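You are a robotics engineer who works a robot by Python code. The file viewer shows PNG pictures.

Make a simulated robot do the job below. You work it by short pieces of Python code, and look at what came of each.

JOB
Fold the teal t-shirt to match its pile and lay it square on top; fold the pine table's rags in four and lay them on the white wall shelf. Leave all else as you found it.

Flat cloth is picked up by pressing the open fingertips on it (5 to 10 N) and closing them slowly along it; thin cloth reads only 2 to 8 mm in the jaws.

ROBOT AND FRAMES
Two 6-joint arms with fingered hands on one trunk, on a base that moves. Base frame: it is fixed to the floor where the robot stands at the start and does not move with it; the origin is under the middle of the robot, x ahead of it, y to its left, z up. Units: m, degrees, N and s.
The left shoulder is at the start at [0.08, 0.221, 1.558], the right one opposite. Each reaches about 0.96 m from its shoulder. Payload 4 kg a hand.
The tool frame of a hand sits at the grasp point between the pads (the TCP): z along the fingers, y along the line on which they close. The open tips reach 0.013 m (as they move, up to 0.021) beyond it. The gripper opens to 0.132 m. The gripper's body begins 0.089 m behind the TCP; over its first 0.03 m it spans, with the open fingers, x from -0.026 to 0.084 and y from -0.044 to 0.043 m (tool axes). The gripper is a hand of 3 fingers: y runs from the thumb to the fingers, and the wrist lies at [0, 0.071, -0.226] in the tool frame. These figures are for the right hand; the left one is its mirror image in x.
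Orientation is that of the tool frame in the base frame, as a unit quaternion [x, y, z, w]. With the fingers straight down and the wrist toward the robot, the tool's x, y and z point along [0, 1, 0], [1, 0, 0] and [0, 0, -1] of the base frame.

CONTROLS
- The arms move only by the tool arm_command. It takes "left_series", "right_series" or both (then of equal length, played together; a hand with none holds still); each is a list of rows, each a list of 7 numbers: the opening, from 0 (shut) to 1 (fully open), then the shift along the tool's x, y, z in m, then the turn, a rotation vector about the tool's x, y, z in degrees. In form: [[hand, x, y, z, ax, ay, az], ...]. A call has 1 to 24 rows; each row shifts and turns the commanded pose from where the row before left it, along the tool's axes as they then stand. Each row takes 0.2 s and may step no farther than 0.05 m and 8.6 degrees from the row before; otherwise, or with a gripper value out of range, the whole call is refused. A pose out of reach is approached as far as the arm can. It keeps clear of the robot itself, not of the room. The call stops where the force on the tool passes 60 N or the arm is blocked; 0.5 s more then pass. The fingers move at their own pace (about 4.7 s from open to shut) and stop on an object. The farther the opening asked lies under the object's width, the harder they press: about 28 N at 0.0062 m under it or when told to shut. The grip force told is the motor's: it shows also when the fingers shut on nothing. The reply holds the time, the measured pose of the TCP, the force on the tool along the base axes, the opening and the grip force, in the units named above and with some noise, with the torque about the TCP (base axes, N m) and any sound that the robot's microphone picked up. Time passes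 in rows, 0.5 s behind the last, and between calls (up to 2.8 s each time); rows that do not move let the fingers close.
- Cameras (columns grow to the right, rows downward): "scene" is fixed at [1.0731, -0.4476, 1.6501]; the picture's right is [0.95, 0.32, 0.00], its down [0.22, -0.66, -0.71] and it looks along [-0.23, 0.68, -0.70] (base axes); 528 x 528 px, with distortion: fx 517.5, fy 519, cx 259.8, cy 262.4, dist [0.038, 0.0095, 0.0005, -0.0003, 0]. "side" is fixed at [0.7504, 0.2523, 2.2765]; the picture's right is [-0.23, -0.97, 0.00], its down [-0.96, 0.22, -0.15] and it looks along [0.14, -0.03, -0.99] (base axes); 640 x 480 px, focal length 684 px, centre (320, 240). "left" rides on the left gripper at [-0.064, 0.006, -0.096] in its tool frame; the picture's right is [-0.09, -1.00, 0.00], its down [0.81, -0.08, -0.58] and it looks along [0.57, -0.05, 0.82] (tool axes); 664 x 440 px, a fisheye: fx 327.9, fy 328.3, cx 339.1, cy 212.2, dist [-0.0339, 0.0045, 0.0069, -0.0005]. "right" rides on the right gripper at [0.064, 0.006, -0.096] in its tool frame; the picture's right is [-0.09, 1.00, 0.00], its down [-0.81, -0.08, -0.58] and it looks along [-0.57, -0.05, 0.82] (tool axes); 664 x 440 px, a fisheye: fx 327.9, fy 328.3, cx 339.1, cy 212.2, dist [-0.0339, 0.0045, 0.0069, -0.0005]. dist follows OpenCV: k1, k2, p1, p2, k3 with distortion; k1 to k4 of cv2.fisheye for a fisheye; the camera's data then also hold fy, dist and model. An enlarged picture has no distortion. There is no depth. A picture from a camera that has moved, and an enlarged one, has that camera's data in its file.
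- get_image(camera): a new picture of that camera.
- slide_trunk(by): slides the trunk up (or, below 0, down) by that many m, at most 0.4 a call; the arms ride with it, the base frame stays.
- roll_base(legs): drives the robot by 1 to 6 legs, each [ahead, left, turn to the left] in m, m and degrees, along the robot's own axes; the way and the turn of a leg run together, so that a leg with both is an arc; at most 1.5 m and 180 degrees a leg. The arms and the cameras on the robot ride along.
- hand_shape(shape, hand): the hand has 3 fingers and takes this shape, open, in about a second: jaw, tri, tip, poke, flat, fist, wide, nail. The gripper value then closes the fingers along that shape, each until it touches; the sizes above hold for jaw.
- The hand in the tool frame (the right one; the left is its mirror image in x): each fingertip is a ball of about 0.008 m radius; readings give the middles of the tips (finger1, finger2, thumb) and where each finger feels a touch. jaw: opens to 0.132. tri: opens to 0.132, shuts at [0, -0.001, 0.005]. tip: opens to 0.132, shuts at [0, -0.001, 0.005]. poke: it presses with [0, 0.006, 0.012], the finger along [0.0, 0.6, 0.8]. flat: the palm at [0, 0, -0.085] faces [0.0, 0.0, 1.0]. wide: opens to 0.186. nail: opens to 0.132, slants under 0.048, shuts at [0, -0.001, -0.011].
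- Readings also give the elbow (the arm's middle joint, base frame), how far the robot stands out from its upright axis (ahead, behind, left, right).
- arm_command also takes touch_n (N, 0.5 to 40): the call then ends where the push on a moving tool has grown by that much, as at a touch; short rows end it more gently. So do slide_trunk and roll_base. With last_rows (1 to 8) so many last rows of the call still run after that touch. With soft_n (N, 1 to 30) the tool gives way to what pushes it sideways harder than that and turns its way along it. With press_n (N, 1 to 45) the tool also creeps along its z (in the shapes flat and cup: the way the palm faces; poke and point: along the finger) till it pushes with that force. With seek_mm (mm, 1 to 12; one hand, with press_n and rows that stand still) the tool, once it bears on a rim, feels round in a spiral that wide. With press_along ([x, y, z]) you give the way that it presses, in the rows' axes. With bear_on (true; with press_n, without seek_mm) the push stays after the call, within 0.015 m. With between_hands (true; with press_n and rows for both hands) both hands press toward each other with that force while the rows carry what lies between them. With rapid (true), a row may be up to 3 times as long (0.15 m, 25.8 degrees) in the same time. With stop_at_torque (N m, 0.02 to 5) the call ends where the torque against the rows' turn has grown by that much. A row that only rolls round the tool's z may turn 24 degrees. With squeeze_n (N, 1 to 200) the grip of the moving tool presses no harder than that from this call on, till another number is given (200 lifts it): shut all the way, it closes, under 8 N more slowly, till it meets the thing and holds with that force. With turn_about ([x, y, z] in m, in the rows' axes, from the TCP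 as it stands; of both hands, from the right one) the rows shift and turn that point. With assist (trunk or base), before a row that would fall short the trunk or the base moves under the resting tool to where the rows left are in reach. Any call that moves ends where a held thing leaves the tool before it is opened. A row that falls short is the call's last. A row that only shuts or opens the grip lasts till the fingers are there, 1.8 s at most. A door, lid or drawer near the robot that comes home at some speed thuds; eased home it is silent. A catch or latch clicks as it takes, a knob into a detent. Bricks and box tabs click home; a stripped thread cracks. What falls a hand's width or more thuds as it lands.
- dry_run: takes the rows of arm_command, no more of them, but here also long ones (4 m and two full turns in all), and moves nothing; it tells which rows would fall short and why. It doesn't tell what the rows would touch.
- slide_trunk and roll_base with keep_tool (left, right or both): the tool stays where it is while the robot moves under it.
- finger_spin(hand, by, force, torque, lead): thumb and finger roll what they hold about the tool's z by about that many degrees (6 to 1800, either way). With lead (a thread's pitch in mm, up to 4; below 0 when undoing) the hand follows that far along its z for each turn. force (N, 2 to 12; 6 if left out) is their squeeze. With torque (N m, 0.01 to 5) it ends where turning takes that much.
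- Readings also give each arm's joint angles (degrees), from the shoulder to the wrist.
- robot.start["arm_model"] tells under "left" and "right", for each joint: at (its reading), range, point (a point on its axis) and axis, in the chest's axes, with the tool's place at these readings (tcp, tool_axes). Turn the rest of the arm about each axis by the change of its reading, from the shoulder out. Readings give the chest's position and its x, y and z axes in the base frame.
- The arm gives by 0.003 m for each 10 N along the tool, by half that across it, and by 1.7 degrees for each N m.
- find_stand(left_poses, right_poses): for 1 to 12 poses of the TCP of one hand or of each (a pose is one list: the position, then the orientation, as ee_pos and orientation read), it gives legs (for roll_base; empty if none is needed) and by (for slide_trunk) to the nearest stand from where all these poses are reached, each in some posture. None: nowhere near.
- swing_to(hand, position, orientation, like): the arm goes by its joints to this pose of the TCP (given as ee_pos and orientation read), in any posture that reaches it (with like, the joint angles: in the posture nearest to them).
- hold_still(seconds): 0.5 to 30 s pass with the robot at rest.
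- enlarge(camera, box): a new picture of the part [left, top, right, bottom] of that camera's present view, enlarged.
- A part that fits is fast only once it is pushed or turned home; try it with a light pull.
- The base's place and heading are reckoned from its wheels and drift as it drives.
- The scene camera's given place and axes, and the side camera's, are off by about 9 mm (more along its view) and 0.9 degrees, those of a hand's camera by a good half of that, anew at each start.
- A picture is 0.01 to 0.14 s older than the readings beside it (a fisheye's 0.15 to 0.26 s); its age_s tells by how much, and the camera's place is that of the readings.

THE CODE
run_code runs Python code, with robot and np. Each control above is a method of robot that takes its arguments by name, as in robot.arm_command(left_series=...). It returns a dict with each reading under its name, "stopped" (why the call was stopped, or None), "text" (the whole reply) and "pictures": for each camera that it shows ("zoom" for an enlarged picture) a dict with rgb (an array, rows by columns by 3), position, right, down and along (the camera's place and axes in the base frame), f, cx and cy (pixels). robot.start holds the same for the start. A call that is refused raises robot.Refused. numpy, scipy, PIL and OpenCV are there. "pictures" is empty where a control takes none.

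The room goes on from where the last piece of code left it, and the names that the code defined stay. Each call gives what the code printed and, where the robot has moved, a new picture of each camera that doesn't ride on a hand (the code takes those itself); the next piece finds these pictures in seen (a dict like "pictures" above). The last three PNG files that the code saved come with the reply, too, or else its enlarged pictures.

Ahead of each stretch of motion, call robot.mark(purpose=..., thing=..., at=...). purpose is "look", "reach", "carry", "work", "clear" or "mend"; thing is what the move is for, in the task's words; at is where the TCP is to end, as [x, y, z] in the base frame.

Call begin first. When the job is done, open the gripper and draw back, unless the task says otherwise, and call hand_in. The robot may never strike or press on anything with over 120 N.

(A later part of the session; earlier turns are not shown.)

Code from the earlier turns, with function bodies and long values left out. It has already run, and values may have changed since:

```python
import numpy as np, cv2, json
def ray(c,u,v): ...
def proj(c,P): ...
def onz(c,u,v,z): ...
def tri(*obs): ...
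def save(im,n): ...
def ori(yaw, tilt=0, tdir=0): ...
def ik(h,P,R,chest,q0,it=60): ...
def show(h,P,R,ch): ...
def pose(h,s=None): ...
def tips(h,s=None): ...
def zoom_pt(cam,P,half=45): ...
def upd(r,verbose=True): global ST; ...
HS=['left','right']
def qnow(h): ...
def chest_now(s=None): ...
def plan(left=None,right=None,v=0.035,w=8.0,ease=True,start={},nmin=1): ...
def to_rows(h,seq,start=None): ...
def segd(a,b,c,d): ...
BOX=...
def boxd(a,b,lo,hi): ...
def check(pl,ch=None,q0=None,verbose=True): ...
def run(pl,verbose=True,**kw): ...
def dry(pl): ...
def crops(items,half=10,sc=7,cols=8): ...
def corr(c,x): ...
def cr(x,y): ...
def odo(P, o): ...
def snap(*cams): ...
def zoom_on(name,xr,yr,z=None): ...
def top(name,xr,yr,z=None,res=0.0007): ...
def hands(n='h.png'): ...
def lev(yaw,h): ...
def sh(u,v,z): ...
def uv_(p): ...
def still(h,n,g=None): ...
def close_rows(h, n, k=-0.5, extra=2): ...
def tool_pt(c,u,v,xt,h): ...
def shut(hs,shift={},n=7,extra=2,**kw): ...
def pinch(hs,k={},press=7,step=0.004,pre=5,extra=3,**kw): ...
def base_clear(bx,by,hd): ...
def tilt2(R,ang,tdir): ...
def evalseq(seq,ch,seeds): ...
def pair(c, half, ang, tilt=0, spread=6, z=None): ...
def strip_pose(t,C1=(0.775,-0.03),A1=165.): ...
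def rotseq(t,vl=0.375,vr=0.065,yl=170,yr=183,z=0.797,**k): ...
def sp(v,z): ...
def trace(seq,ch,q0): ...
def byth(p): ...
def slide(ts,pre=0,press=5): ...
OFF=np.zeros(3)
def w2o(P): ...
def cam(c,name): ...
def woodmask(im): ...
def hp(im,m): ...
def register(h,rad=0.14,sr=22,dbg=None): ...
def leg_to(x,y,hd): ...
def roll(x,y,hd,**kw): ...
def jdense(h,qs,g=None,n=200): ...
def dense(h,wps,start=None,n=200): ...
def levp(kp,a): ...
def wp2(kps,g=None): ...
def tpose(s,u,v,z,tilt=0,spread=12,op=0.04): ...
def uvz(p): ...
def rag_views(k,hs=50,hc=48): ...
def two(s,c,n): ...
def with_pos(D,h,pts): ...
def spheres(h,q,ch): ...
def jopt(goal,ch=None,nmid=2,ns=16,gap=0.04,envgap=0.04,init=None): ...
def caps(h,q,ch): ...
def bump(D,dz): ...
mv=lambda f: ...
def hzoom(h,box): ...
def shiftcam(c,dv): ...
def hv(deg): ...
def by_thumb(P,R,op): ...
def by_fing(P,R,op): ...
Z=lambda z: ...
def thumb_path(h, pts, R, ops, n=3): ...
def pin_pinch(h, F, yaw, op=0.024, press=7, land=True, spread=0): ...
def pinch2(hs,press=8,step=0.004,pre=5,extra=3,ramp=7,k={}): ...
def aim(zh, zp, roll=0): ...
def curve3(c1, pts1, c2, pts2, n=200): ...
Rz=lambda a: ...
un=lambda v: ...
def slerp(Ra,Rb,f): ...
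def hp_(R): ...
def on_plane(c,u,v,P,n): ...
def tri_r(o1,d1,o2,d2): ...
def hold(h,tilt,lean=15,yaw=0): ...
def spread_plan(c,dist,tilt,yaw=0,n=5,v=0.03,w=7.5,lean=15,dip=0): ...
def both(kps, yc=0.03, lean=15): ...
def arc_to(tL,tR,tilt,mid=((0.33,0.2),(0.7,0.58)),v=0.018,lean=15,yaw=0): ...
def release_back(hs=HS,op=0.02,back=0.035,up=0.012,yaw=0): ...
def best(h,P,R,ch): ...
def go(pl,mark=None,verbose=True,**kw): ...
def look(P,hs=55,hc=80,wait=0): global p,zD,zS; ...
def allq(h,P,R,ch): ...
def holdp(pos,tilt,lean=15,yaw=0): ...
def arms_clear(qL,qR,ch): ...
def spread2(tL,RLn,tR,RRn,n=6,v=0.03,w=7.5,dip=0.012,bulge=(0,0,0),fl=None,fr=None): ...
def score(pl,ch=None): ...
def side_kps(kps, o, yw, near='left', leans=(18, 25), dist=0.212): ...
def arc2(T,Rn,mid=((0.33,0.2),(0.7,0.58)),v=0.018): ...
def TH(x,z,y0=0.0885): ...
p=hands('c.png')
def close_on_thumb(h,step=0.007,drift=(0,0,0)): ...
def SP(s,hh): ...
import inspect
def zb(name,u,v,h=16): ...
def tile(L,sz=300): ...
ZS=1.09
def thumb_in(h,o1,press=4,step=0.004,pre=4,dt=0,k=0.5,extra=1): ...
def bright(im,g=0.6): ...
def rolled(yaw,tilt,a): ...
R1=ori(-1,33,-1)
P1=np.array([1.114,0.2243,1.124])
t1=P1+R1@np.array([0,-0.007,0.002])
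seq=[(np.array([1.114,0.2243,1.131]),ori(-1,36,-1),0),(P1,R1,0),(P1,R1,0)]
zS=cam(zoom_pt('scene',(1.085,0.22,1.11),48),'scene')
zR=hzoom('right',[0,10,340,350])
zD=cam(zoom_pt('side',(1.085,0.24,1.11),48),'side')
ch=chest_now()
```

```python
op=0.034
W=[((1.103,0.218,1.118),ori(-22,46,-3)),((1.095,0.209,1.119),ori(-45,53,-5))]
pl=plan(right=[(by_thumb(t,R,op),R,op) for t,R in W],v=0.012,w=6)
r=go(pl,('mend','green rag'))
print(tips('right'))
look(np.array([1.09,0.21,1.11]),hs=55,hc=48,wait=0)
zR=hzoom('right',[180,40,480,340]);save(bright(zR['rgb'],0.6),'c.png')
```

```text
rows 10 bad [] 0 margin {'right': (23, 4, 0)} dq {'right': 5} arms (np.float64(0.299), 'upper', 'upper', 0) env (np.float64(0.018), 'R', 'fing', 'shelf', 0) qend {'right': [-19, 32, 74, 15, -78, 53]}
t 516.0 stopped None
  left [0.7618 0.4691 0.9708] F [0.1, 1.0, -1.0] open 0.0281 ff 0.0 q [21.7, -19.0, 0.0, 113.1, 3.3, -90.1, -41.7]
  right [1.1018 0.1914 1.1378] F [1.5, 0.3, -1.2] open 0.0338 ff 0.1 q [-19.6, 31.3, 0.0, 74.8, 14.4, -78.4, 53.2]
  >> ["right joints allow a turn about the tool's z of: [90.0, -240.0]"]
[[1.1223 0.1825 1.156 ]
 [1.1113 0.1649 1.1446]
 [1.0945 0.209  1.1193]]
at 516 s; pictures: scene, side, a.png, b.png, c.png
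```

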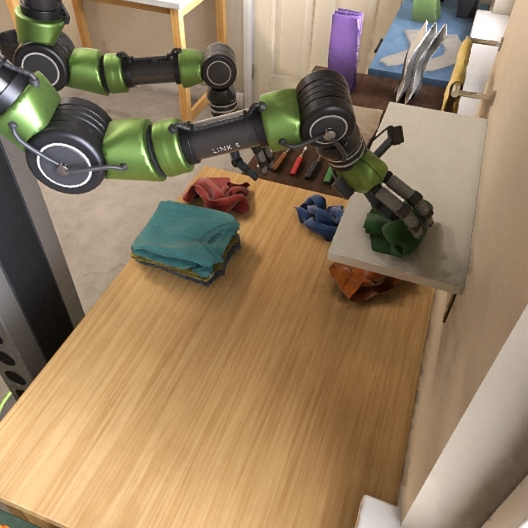

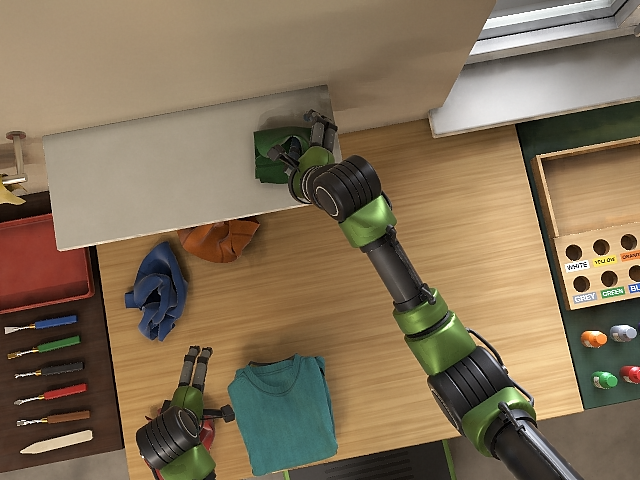

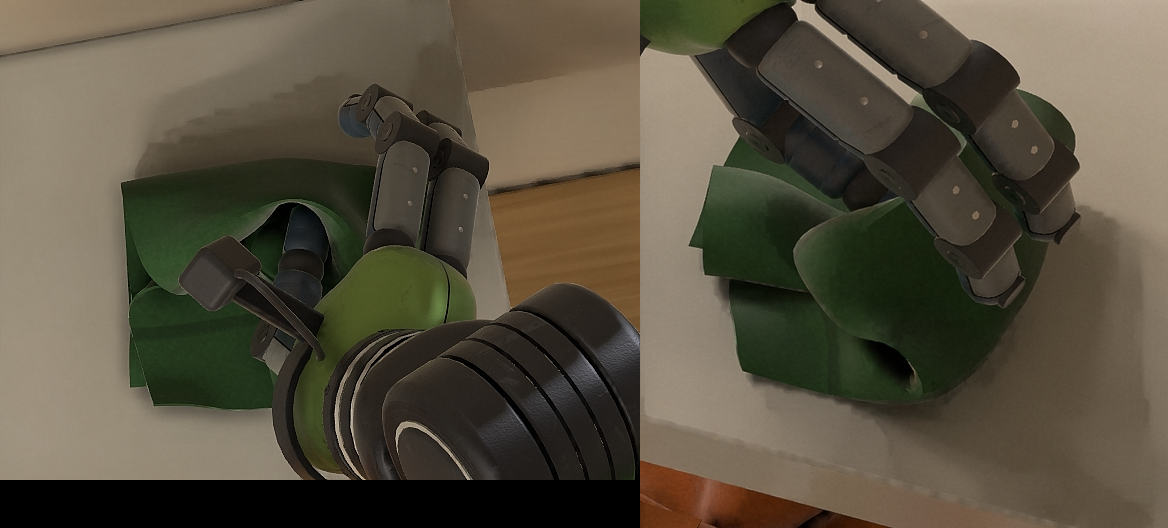

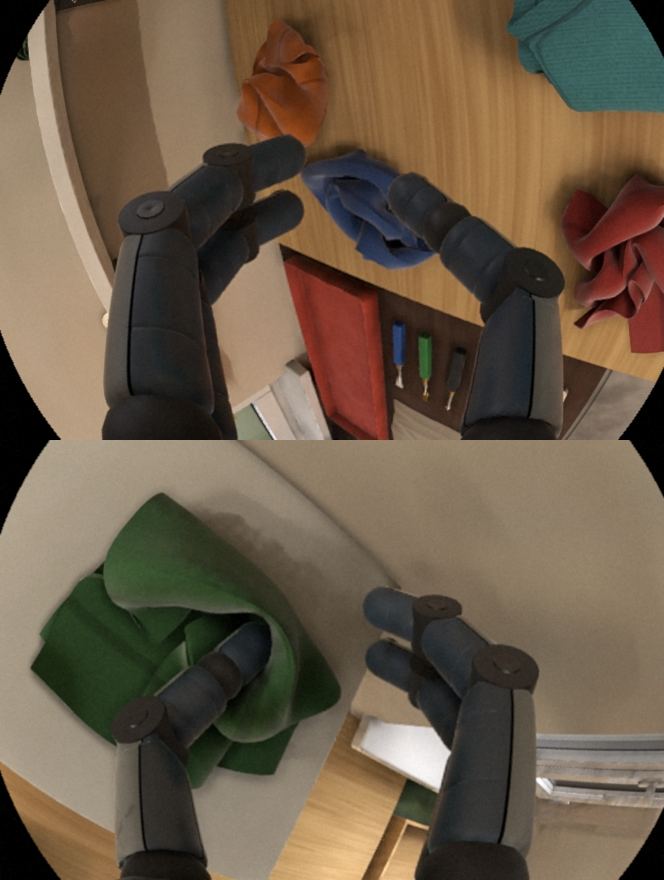

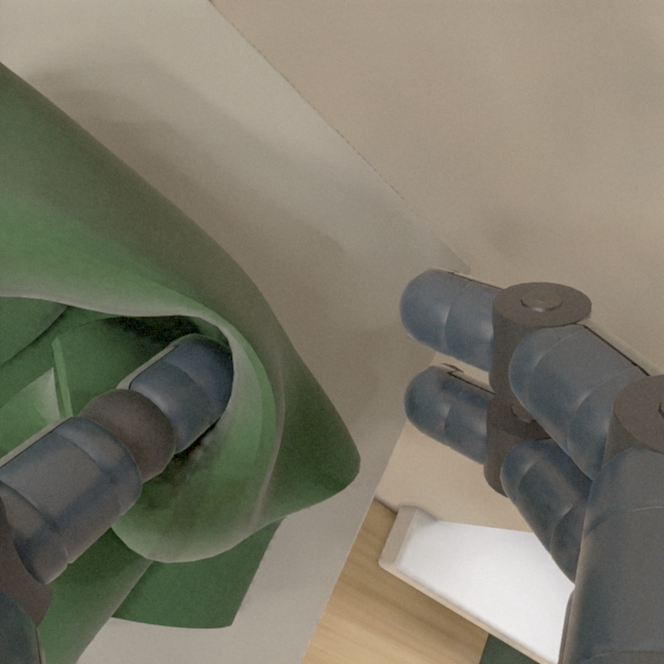

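```python
for uv in [(112,525),(150,560),(200,560)]: print('corner',uv,tri((zS,157,255),(zR,*uv)))
print('apex',tri((zD,298,201),(zR,215,325)))
print('L corner',tri((zD,175,293),(cam(p['right'],'right') if False else p['right'],112,600-440)))
print('hinge',tri((zS,915-640,400),(zR,358,460)))
rimR=[(112,525),(125,548),(150,560),(200,560),(250,535),(275,490),(283,430),(275,380),(250,340),(215,315)]
print(proj(zS,tips('right')),proj(zR,tips('right')))
```

```text
corner (112, 525) (array([1.0613, 0.2043, 1.1062]), [0.0008, 0.0008])
corner (150, 560) (array([1.0597, 0.1958, 1.1135]), [0.0025, 0.0025])
corner (200, 560) (array([1.0617, 0.1884, 1.1198]), [0.0007, 0.0007])
apex (array([1.1004, 0.2129, 1.1354]), [0.0006, 0.0006])
L corner (array([1.0829, 0.2678, 1.1032]), [0.0015, 0.0015])
hinge (array([1.1022, 0.1541, 1.1068]), [0.0009, 0.0009])
[[398.9127 218.3307]
 [340.2413 281.9581]
 [280.0266 236.1226]] [[434.3752 297.5765]
 [437.3874 395.6891]
 [189.6928 370.097 ]]
at 516 s; pictures: none, as the robot has not moved
```

```python
R=ori(-45,53,-5);t0=tips('right')[2];t1=np.array([1.088,0.194,1.118])
seq=[]
ops=[0.034,0.034,0.03,0.024,0.018,0.012,0.006,0,0,0]
for i,o in enumerate(ops):
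    f=min(1,(i+1)/3);oo=ops[i-1] if i else 0.034
    seq.append((by_thumb(t0+(t1-t0)*f,R,max(oo,0.004)),R,o/0.132))
r=go({'right':seq},('mend','green rag'))
print(tips('right'),r['right_fingertips'])
look(np.array([1.09,0.21,1.11]),hs=55,hc=48,wait=0)
zR=hzoom('right',[180,40,480,340]);save(bright(zR['rgb'],0.6),'c.png')
```

```text
rows 10 bad [] 0 margin {'right': (36, 4, 2)} dq {'right': 1} arms (np.float64(0.305), 'upper', 'upper', 7) env (np.float64(0.009), 'R', 'fing', 'shelf', 8) qend {'right': [-19, 29, 76, 15, -77, 53]}
t 518.6 stopped None
  left [0.7618 0.4691 0.9708] F [0.3, 0.9, -1.1] open 0.0281 ff 0.1 q [21.7, -19.0, 0.0, 113.1, 3.3, -90.1, -41.7]
  right [1.0889 0.1864 1.127 ] F [1.6, 0.2, -1.2] open 0.0 ff 26.7 q [-19.6, 28.5, 0.0, 77.4, 14.6, -77.9, 53.5]
  >> ["right joints allow a turn about the tool's z of: [90.0, -240.0]"]
[[1.1024 0.1891 1.1335]
 [1.0913 0.1725 1.1213]
 [1.0901 0.1933 1.117 ]] [[0.0115, 0.0075, 0.0066], [-0.0119, 0.007, 0.0063], [0.0004, -0.0104, 0.0065]]
at 519 s; pictures: scene, side, a.png, b.png, c.png
```

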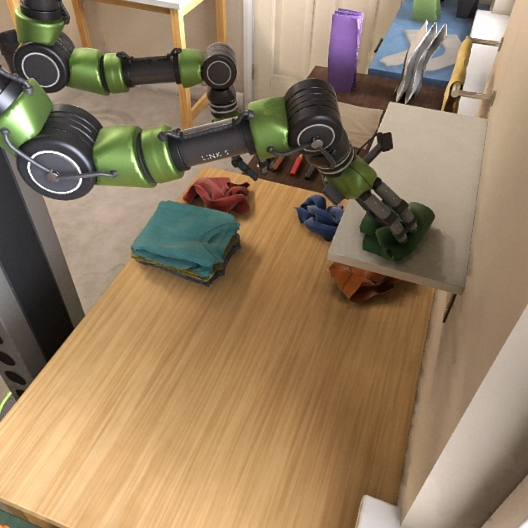

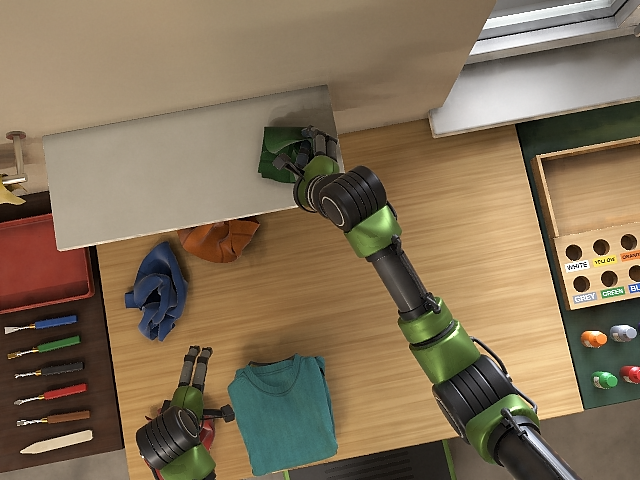

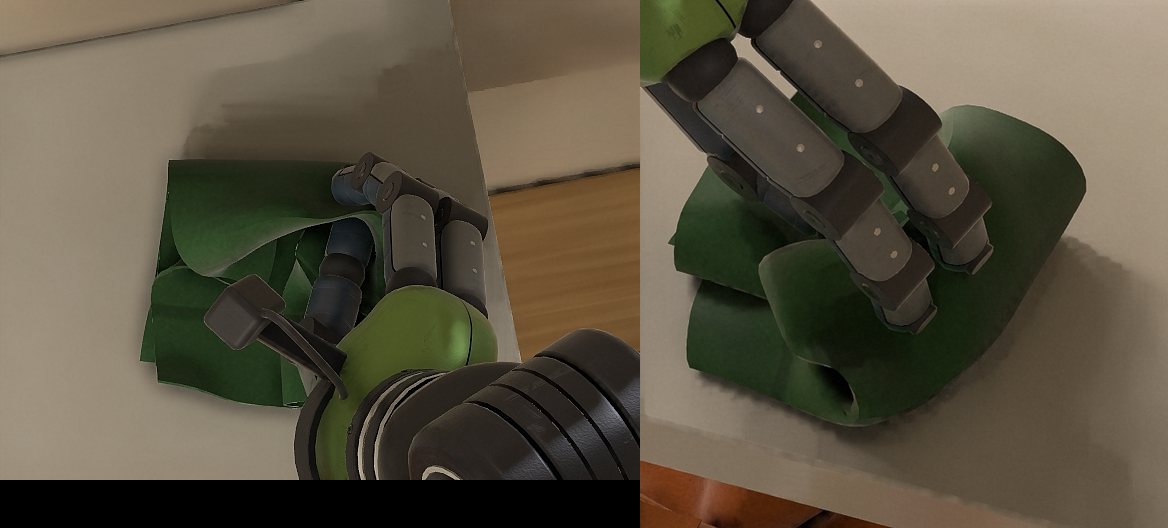

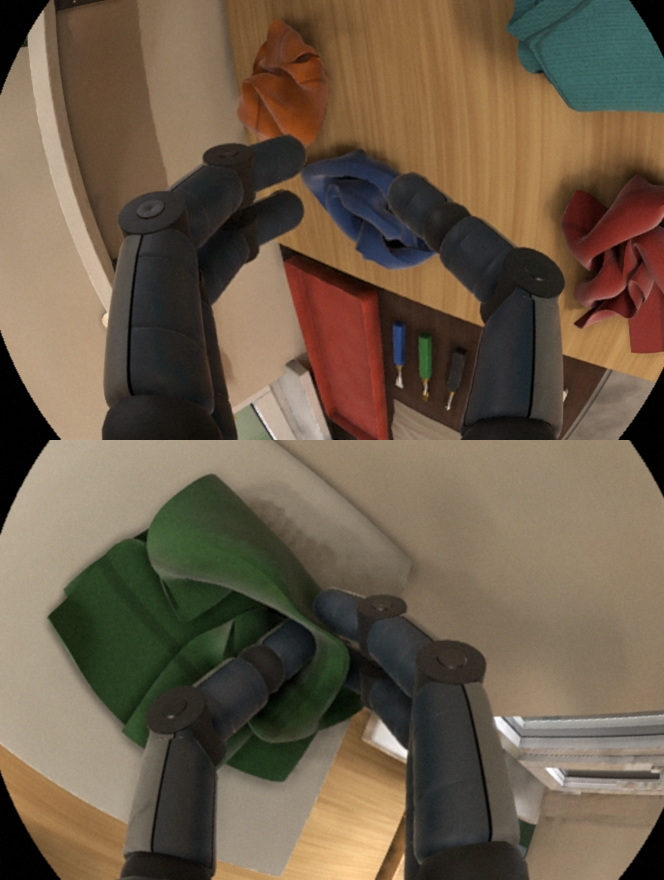

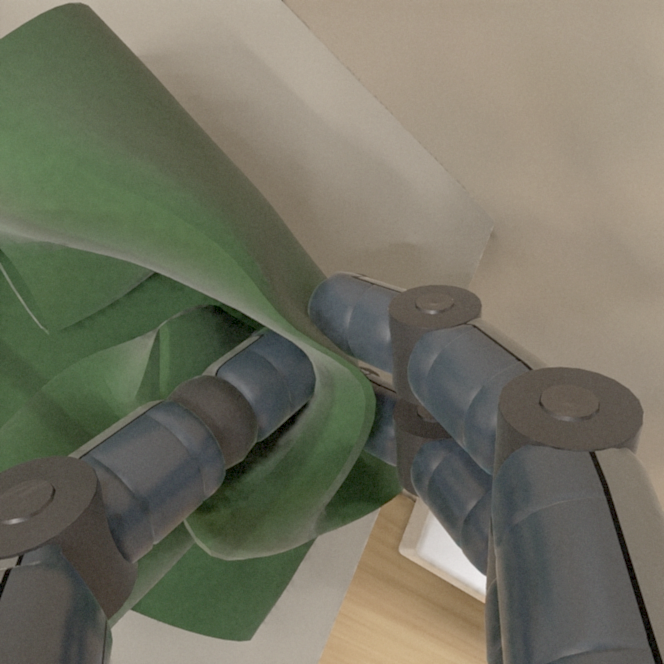

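```python
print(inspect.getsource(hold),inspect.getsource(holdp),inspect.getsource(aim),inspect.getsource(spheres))
ch=chest_now()
for x,z in [(0.93,1.22),(1.0,1.24),(1.13,1.21),(1.09,1.16),(1.05,1.12)]:
  for tl in (35,45,55):
    for ln in (22,30):
      out=[]
      qq={}
      for h,y in (('right',0.18),('left',0.26)):
        q,e=ik(h,np.array([x,y,z]),hold(h,tl,ln,0),ch,qnow(h) if h=='right' else np.array([-10,40,60,0,-90,0.]));qq[h]=q;out.append((np.round(q).astype(int).tolist(),round(e,3)))
      (a,ra),(b,rb)=[spheres(h,qq[h],ch) for h in HS]
      print(x,z,tl,ln,out,round((np.linalg.norm(a[:,None]-b[None],axis=2)-ra[:,None]-rb[None]).min(),3))
```

```text
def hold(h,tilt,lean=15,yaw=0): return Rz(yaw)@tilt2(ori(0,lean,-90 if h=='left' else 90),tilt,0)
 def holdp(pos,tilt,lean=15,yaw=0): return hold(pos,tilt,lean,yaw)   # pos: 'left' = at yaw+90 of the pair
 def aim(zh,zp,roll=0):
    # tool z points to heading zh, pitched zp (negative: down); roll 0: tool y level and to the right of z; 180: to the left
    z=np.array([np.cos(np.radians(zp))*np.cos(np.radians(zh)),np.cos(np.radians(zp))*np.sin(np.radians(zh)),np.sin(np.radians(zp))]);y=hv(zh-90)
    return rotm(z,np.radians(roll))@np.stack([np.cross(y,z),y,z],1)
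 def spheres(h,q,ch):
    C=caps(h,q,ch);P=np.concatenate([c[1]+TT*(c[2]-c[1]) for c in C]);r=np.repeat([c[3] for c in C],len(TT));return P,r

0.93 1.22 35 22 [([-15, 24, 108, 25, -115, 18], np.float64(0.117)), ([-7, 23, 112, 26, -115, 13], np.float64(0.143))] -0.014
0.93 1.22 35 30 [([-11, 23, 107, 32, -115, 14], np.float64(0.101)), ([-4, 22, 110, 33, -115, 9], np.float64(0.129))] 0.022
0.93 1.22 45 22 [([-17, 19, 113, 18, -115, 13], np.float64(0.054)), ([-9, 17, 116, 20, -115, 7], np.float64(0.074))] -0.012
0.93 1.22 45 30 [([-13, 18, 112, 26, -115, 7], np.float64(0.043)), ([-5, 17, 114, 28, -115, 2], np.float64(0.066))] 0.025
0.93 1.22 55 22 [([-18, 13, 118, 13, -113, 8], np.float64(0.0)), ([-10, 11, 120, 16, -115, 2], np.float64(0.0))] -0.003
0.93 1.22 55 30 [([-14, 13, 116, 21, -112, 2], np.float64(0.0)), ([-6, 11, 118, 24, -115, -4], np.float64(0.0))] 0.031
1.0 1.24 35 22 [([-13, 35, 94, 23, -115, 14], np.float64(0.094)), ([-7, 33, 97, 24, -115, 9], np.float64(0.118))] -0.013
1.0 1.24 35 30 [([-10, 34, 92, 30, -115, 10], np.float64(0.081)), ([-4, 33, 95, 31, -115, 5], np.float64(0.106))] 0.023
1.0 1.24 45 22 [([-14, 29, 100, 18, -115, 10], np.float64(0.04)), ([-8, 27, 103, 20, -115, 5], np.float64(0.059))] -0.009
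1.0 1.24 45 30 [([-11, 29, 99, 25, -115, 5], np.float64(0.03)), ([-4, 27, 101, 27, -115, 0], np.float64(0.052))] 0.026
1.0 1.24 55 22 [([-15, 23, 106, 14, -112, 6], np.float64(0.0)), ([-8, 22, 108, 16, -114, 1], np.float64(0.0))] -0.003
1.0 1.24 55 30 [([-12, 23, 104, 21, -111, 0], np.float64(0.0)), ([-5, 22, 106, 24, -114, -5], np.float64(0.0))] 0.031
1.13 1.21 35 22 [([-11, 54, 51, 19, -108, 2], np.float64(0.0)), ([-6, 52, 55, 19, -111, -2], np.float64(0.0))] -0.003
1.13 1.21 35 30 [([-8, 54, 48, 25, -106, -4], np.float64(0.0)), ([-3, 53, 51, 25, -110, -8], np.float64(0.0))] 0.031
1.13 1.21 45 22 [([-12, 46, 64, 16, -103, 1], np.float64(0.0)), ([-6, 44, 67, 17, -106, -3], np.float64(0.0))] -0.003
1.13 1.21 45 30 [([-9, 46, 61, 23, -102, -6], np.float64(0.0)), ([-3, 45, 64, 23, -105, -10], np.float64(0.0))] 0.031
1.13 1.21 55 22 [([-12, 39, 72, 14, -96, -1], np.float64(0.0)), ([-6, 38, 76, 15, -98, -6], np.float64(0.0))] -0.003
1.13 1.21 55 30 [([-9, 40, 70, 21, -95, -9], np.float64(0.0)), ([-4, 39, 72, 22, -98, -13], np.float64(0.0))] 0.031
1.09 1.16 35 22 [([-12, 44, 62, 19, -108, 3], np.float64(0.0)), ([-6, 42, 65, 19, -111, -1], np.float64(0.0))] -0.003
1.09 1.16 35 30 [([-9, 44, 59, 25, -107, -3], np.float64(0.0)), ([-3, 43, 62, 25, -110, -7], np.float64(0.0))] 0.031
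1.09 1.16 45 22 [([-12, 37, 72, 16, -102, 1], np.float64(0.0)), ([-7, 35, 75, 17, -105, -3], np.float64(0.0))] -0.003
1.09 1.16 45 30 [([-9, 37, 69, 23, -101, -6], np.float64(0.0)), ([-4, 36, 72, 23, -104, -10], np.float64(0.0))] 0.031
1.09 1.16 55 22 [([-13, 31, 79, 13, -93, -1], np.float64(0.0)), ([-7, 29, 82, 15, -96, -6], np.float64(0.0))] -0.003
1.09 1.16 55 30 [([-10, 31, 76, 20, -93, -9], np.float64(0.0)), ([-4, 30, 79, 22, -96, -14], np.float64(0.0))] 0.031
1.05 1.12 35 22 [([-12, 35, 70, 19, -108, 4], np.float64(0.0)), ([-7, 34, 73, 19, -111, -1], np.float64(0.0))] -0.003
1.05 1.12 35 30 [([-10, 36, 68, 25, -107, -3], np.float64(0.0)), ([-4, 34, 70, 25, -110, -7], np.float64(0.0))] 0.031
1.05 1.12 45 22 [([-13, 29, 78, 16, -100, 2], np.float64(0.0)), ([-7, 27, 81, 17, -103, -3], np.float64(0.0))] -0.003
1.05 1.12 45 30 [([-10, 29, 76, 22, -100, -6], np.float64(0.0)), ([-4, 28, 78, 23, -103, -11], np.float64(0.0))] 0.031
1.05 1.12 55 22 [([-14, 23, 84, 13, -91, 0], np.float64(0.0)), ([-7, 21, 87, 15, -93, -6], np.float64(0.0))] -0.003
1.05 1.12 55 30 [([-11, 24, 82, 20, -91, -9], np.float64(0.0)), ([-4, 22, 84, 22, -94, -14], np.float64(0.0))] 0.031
at 519 s; pictures: none, as the robot has not moved
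```

```python
P,R=pose('right')
Rr=hold('right',50,28,0);Rl=hold('left',58,40,0)
PL,RL=pose('left')
pl=plan(right=[(np.array([1.095,0.187,1.165]),slerp(R,Rr,0.25),0),(np.array([1.09,0.19,1.215]),slerp(R,Rr,0.65),0),(np.array([1.07,0.19,1.26]),Rr,0)],
        left=[(np.array([0.83,0.455,1.07]),slerp(RL,Rl,0.35),0.028),(np.array([0.91,0.42,1.17]),slerp(RL,Rl,0.7),0.028),(np.array([0.99,0.37,1.235]),Rl,0.028)],v=0.032,w=6)
r=go(pl,('mend','green rag','right'))
P,R=pose('right')
look(P+np.array([0.0,0.03,-0.06]),hs=75,hc=70,wait=0.5)
```

```text
rows 14 bad [('left', 7, np.float64(0.004)), ('left', 8, np.float64(0.014)), ('left', 9, np.float64(0.019)), ('left', 10, np.float64(0.02))] 7 margin {'left': (0, 4, 7), 'right': (3, 4, 13)} dq {'left': 4, 'right': 5} arms (np.float64(0.157), 'fing', 'cam', 13) env (np.float64(0.013), 'R', 'fing', 'shelf', 0) qend {'left': [13, 21, 103, 35, -115, -26], 'right': [-12, 37, 87, 21, -112, 1]}
NOT RUN left hand would fall short: row 9, 11 (row 9: joint 5 at its end (1 is at the shoulder); short by 0.031 m and 2.0 degrees; no clear posture reaches the last pose from here; it does with the base 0.0 m ahead and 0.1 to the left; it does with the tool turned by [8.0, 0.0, 13.0] degrees about the base axes; with assist the robot looks for a place from which the rows are in reach)
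left fingertips at the last pose, as now bent (base frame): [[0.999, 0.356, 1.257], [1.012, 0.374, 1.249], [0.98, 0.366, 1.214]]
right fingertips at the last pose, as now bent (base frame): [[1.074, 0.204, 1.265], [1.082, 0.182, 1.257], [1.068, 0.193, 1.251]]
at 519 s; pictures: scene, side, a.png, b.png
```

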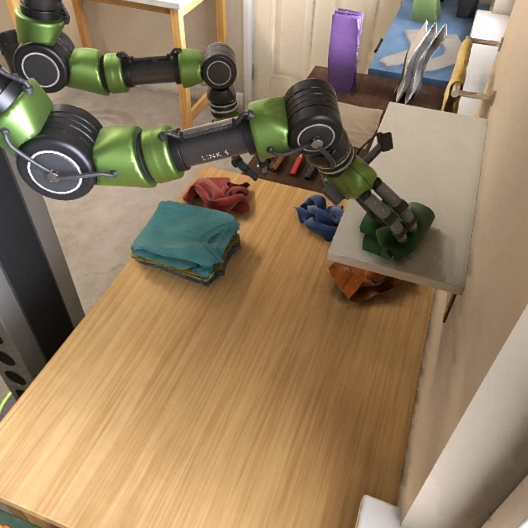

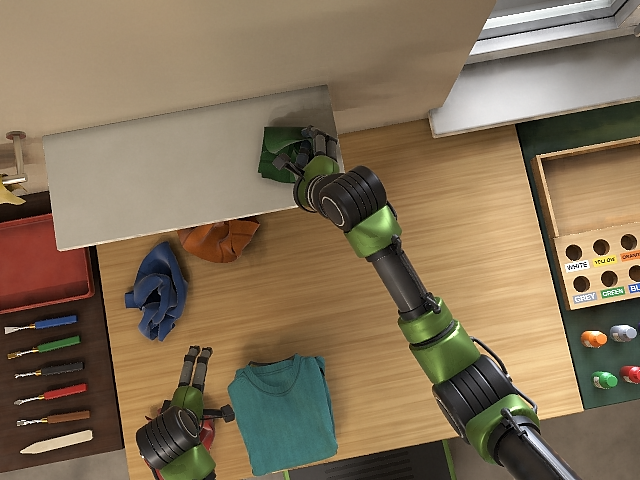

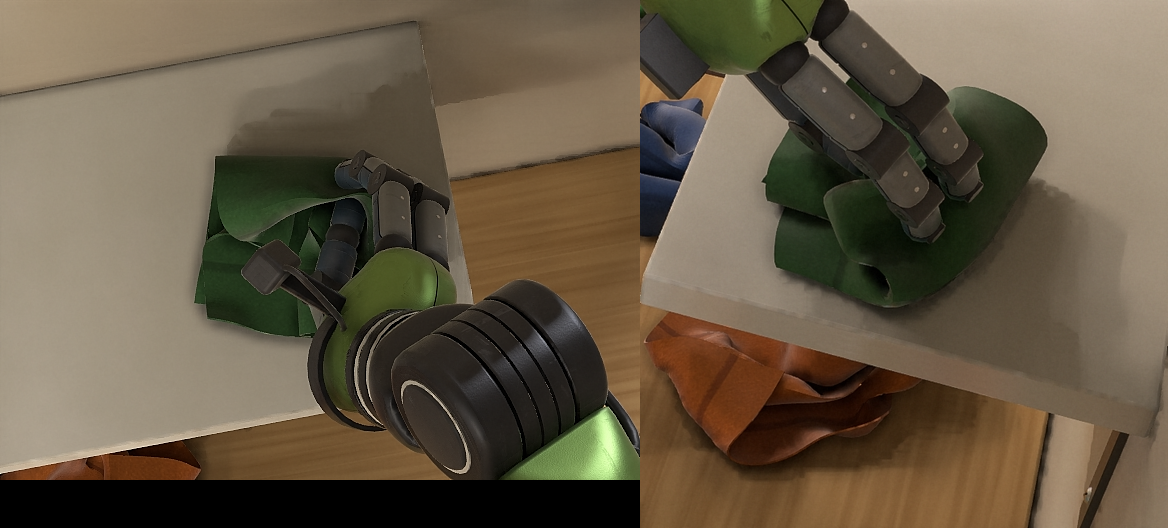

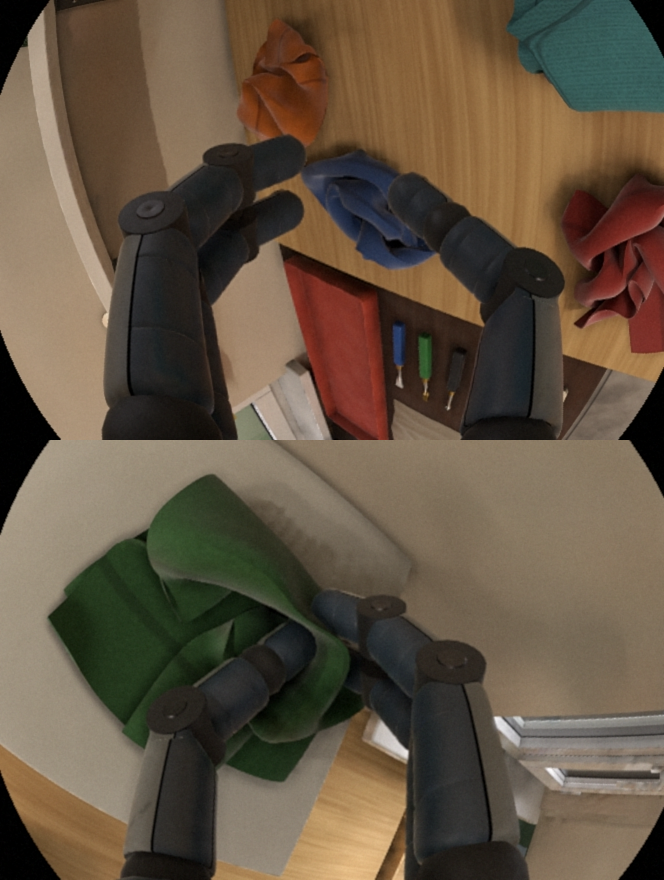

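```python
Rl=hold('left',68,35,0)
pl=plan(right=[(np.array([1.095,0.187,1.165]),slerp(R,Rr,0.25),0),(np.array([1.09,0.19,1.215]),slerp(R,Rr,0.65),0),(np.array([1.075,0.19,1.255]),Rr,0)],
        left=[(np.array([0.84,0.45,1.06]),slerp(RL,Rl,0.5),0.028),(np.array([0.91,0.41,1.15]),slerp(RL,Rl,0.85),0.028),(np.array([0.98,0.36,1.21]),Rl,0.028)],v=0.032,w=6)
r=go(pl,('mend','green rag','right'))
P,R=pose('right')
if r: look(P+np.array([0.0,0.03,-0.06]),hs=75,hc=70,wait=0.5)
```

```text
rows 13 bad [] 0 margin {'left': (12, 4, 9), 'right': (5, 4, 12)} dq {'left': 4, 'right': 5} arms (np.float64(0.157), 'fing', 'cam', 12) env (np.float64(0.013), 'R', 'fing', 'shelf', 0) qend {'left': [11, 12, 109, 30, -102, -28], 'right': [-12, 37, 85, 21, -110, 1]}
t 523.1 stopped None
  left [0.98   0.3601 1.2103] F [1.3, 3.5, -1.3] open 0.0266 ff 0.1 q [10.8, 11.3, 0.0, 110.1, 30.5, -102.4, -28.4]
  right [1.0754 0.19   1.255 ] F [1.2, 1.3, -2.1] open 0.0 ff 28.1 q [-11.8, 36.6, 0.0, 86.8, 21.0, -111.1, 1.3]
  >> ["left joints allow a turn about the tool's z of: [120.0, -210.0]", "right joints allow a turn about the tool's z of: [170.0, -170.0]"]
at 524 s; pictures: scene, side, a.png, b.png
```

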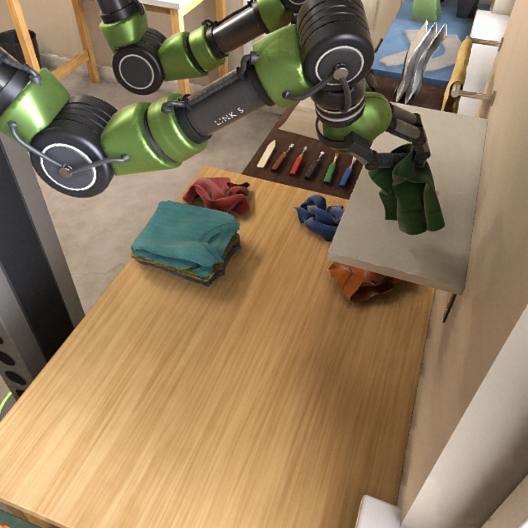

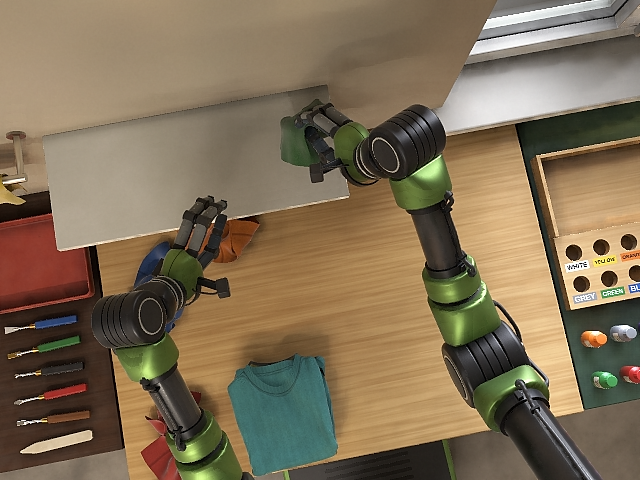

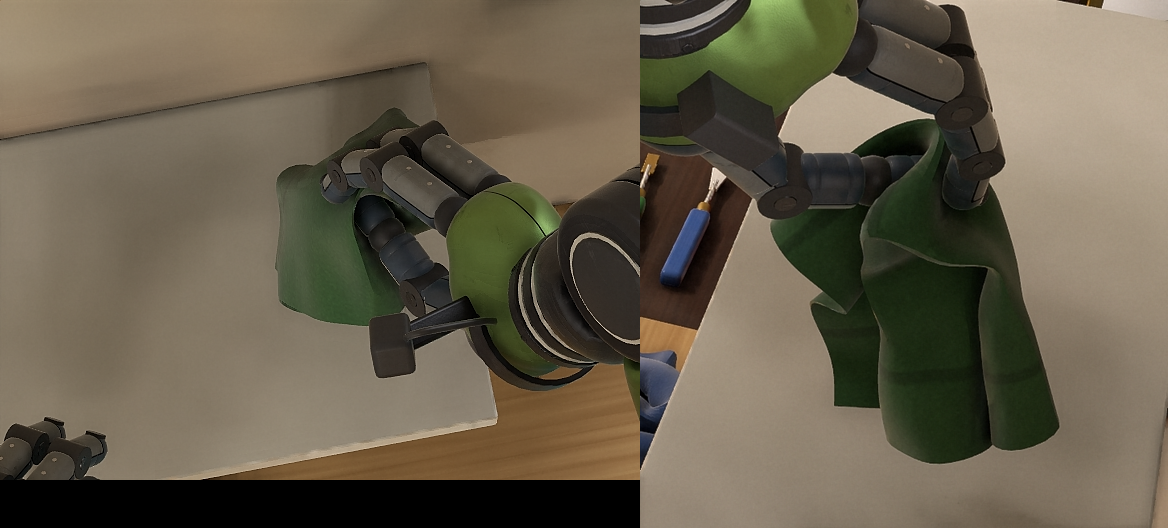

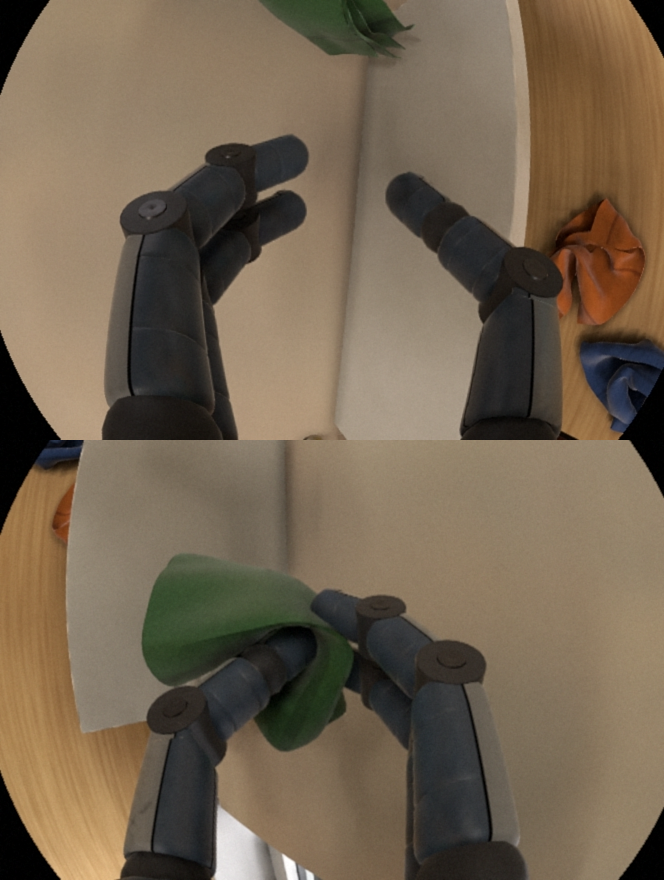

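```python
P,R=pose('right');PL,RL=pose('left')
ch=chest_now()
for a in (-40,-50,-60):
  for Pq in [(1.06,0.19,1.255),(1.03,0.19,1.255)]:
    q,e=ik('right',np.array(Pq),Rz(a)@R,ch,qnow('right'));print(a,Pq,np.round(q).astype(int),round(e,3))
for h_ in (-30,-45,-55):
  for pt in (-10,-25,-40):
    q,e=ik('left',np.array([1.02,0.245,1.21]),aim(h_,pt,180),ch,qnow('left'));print('L',h_,pt,np.round(q).astype(int),round(e,3))
zD2=cam(zoom_pt('side',(1.05,0.21,1.22),45),'side');zS2=cam(zoom_pt('scene',(1.05,0.21,1.20),50),'scene');two({'rgb':bright(zD2['rgb'])},{'rgb':bright(zS2['rgb'])},'a.png')
zR=hzoom('right',[100,60,400,360]);zL=hzoom('left',[230,0,450,120]);save(bright(zR['rgb']),'b.png');save(bright(zL['rgb']),'c.png')
```

```text
-40 (1.06, 0.19, 1.255) [ -23   33   93    4 -104   45] 0.0
-40 (1.03, 0.19, 1.255) [ -24   29   99    4 -107   46] 0.0
-50 (1.06, 0.19, 1.255) [ -25   35   90    0 -102   55] 0.0
-50 (1.03, 0.19, 1.255) [ -27   31   97   -1 -105   56] 0.0
-60 (1.06, 0.19, 1.255) [ -28   37   86   -5 -101   65] 0.0
-60 (1.03, 0.19, 1.255) [ -29   33   93   -6 -104   66] 0.0
L -30 -10 [  1  11  94  77 -74  24] 0.0
L -30 -25 [  0  15  98  66 -82  44] 0.0
L -30 -40 [ -2  21  97  57 -92  60] 0.0
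L -45 -10 [  5  19  83  82 -92  18] 0.0
L -45 -25 [  3  22  88  72 -97  35] 0.0
L -45 -40 [   1   27   88   64 -105   49] 0.0
L -55 -10 [   6   25   73   84 -102   13] 0.0
L -55 -25 [   4   28   79   75 -106   29] 0.0
L -55 -40 [   2   32   80   66 -112   42] 0.0
at 524 s; pictures: a.png, b.png, c.png
```

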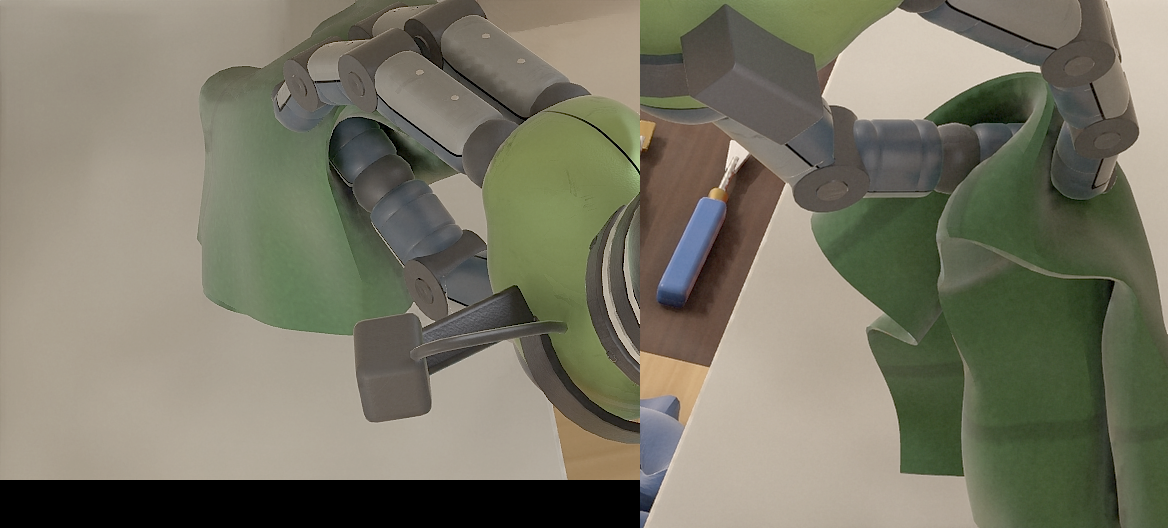

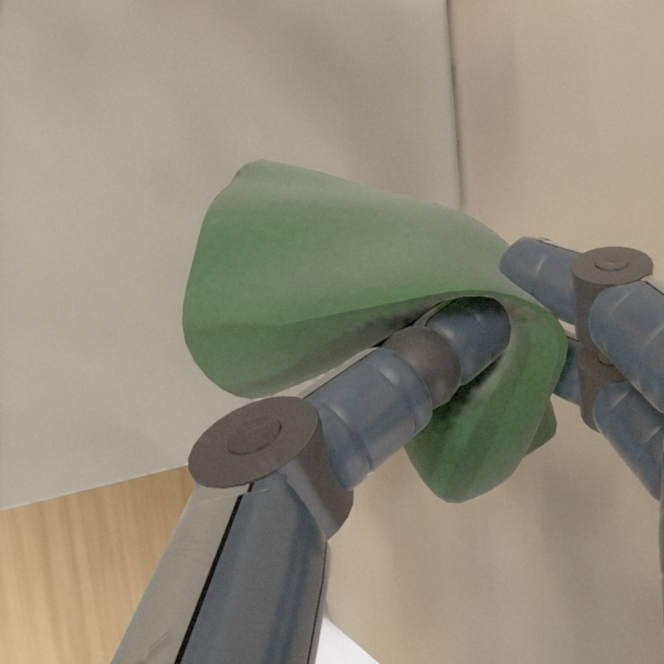

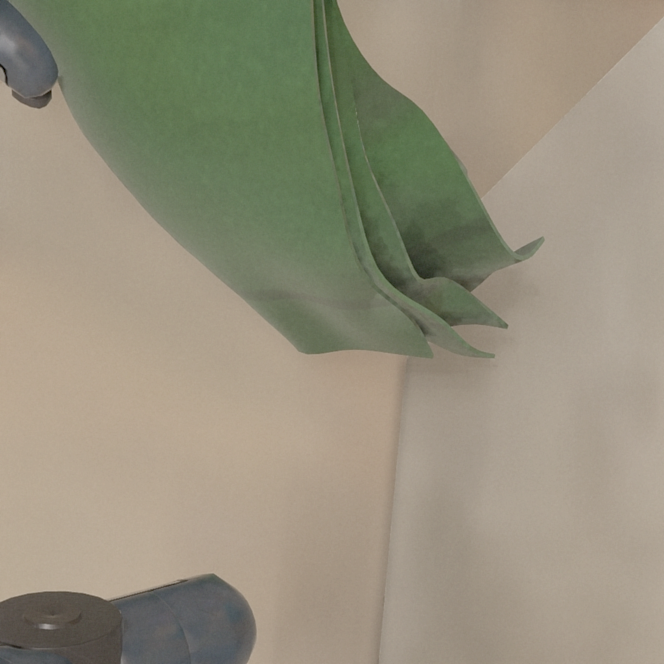

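```python
scl=[(u-640,v) for u,v in [(1040,75),(990,85),(945,105),(925,120),(870,165),(825,200),(812,220),(825,255),(870,300),(915,343)]]
C=curve3(zD2,[(331,165),(338,215),(347,265),(356,315)],zS2,scl)
print()
C2=curve3(zR,[(250,398),(215,380),(186,330),(190,260),(215,200),(255,162)],zD2,[(356,333),(300,330),(250,320),(215,303),(203,280),(203,200),(201,100),(215,72),(260,65)])
print(tri((zS2,812-640,222),(zR,235,393)))
for d in np.arange(0.62,0.76,0.02):
    o,dd=ray(zS2,915-640,343);print(np.round(o+dd*d,3),proj(zR,o+dd*d).round(),proj(zD2,o+dd*d).round())
```

```text
(331, 165) [344.  88.] [1.0604 0.2005 1.2626] 0.0
(338, 215) [291. 115.] [1.0488 0.2011 1.2511] 0.0001
(347, 265) [241. 156.] [1.0381 0.2011 1.2358] 0.0001
(356, 315) [197. 267.] [1.0327 0.2    1.1979] 0.0

(250, 398) [356. 333.] [0.9779 0.2099 1.3914] 0.0004
(215, 380) [334. 332.] [0.9609 0.2181 1.4654] 0.0
(186, 330) [258.  65.] [0.8326 0.2393 2.0432] 0.0027
(190, 260) [339. 332.] [1.0201 0.2076 1.2314] 0.0
(215, 200) [262. 322.] [1.0429 0.2277 1.1737] 0.0
(255, 162) [210. 293.] [1.058  0.2413 1.165 ] 0.0001
(array([1.0254, 0.1808, 1.2247]), [0.0006, 0.0006])
[1.061 0.046 1.292] [[ 647. 1048.]] [[869.  14.]]
[1.061 0.062 1.28 ] [[593. 934.]] [[809.  41.]]
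[1.061 0.078 1.268] [[545. 831.]] [[750.  68.]]
[1.06  0.094 1.257] [[501. 738.]] [[692.  94.]]
[1.06  0.11  1.245] [[461. 653.]] [[635. 119.]]
[1.06  0.126 1.233] [[424. 576.]] [[579. 144.]]
[1.059 0.142 1.221] [[391. 505.]] [[525. 169.]]
[1.059 0.158 1.209] [[360. 440.]] [[472. 193.]]
at 524 s; pictures: none, as the robot has not moved
```

```python
ch=chest_now()
for Pq in [(0.8,0.15,0.935),(0.85,0.15,0.935),(0.88,0.15,0.935),(0.85,0.10,0.935)]:
  for yw in (-10,-40):
    for t in (5,10,15,20):
      q,e=ik('right',np.array(Pq),ori(yw,t,10),ch,qnow('right'))
      if e<0.002 and q[4]>-113: print(Pq,yw,t,np.round(q).astype(int),round(e,3));break
for h_ in (-20,-35,-50,-65):
  for pt in (-15,-30,-45):
    q,e=ik('left',np.array([0.82,0.19,0.885]),aim(h_,pt,180),ch,qnow('left'));C_=caps('left',q,ch)
    print('L',h_,pt,np.round(q).astype(int),round(e,3),[(k,round(min(boxd(a[1],a[2],*BOX[k])-a[3] for a in C_ if a[0]!='fing'),3)) for k in ('table','pile')])
```

```text
(0.8, 0.15, 0.935) -10 15 [ -22    7   86   18 -112   34] 0.0
(0.8, 0.15, 0.935) -40 5 [ -17    9   82   34 -107   61] 0.0
(0.85, 0.15, 0.935) -10 15 [ -20   14   76   17 -110   31] 0.0
(0.85, 0.15, 0.935) -40 5 [ -16   17   71   33 -105   58] 0.0
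(0.88, 0.15, 0.935) -10 10 [ -18   23   63   18 -111   29] 0.0
(0.88, 0.15, 0.935) -40 5 [ -15   23   63   32 -104   56] 0.0
(0.85, 0.1, 0.935) -10 15 [ -14   12   79   15 -113   25] 0.0
(0.85, 0.1, 0.935) -40 5 [ -10   15   73   31 -109   53] 0.0
L -20 -15 [-20  -7  59 115 -45 -34] 0.0 [('table', np.float64(0.093)), ('pile', np.float64(0.032))]
L -20 -30 [-20 -10  73  86 -40   5] 0.0 [('table', np.float64(0.12)), ('pile', np.float64(0.06))]
L -20 -45 [-20  -9  81  61 -47  39] 0.0 [('table', np.float64(0.144)), ('pile', np.float64(0.084))]
L -35 -15 [ -8  -2  54  95 -65 -27] 0.0 [('table', np.float64(0.093)), ('pile', np.float64(0.031))]
L -35 -30 [-10  -6  69  77 -62   1] 0.0 [('table', np.float64(0.121)), ('pile', np.float64(0.059))]
L -35 -45 [-13  -5  77  61 -66  27] 0.0 [('table', np.float64(0.144)), ('pile', np.float64(0.083))]
L -50 -15 [ -2   7  43  82 -82 -30] 0.0 [('table', np.float64(0.093)), ('pile', np.float64(0.031))]
L -50 -30 [ -4   1  62  70 -80  -5] 0.0 [('table', np.float64(0.121)), ('pile', np.float64(0.059))]
L -50 -45 [ -9   1  70  58 -81  17] 0.0 [('table', np.float64(0.144)), ('pile', np.float64(0.084))]
L -65 -15 [  1  26  12  70 -91 -44] 0.002 [('table', np.float64(0.094)), ('pile', np.float64(0.037))]
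L -65 -30 [ -2  11  50  62 -92 -13] 0.0 [('table', np.float64(0.121)), ('pile', np.float64(0.064))]
L -65 -45 [ -7   9  61  53 -94   6] 0.0 [('table', np.float64(0.144)), ('pile', np.float64(0.089))]
at 524 s; pictures: none, as the robot has not moved
```

```python
P,R=pose('right');PL,RL=pose('left')
Re=ori(-35,5,10);Rle=aim(-45,-30,180)
Wr=[((0.99,0.18,1.25),ori(-10,58,10)),((0.91,0.165,1.2),ori(-25,55,8)),((0.875,0.15,1.08),ori(-35,34,8)),((0.85,0.14,0.95),Re)]
Wl=[((0.92,0.36,1.19),slerp(RL,Rle,0.25)),((0.86,0.35,1.13),slerp(RL,Rle,0.5)),((0.81,0.32,1.03),slerp(RL,Rle,0.8)),((0.78,0.28,0.94),Rle)]
pl=plan(right=[(np.array(a),b,0) for a,b in Wr],left=[(np.array(a),b,0.028) for a,b in Wl],v=0.032,w=6.5)
r=go(pl,('mend','green rag','right'))
P,R=pose('right')
if r: look(P+np.array([0.0,0.03,-0.06]),hs=65,hc=60,wait=0.5)
```

```text
rows 17 bad [] 0 margin {'left': (4, 4, 4), 'right': (4, 4, 0)} dq {'left': 4, 'right': 9} arms (np.float64(0.091), 'fing', 'fing', 16) env (np.float64(0.08), 'R', 'fing', 'shelf', 10) qend {'left': [12, -11, 85, 65, -93, 1], 'right': [-15, 17, 73, 31, -111, 55]}
t 528.3 stopped None
  left [0.7805 0.2803 0.9397] F [0.9, 3.4, -0.1] open 0.0266 ff 0.1 q [11.8, -11.6, 0.0, 85.1, 65.4, -93.0, 0.8]
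  right [0.8516 0.1387 0.9489] F [0.2, -0.3, 0.5] open 0.0 ff 28.0 q [-15.0, 17.1, 0.0, 73.5, 31.0, -110.6, 54.3]
  >> ["left joints allow a turn about the tool's z of: [170.0, -140.0]", "right joints allow a turn about the tool's z of: [110.0, -10.0]"]
at 529 s; pictures: scene, side, a.png, b.png
```

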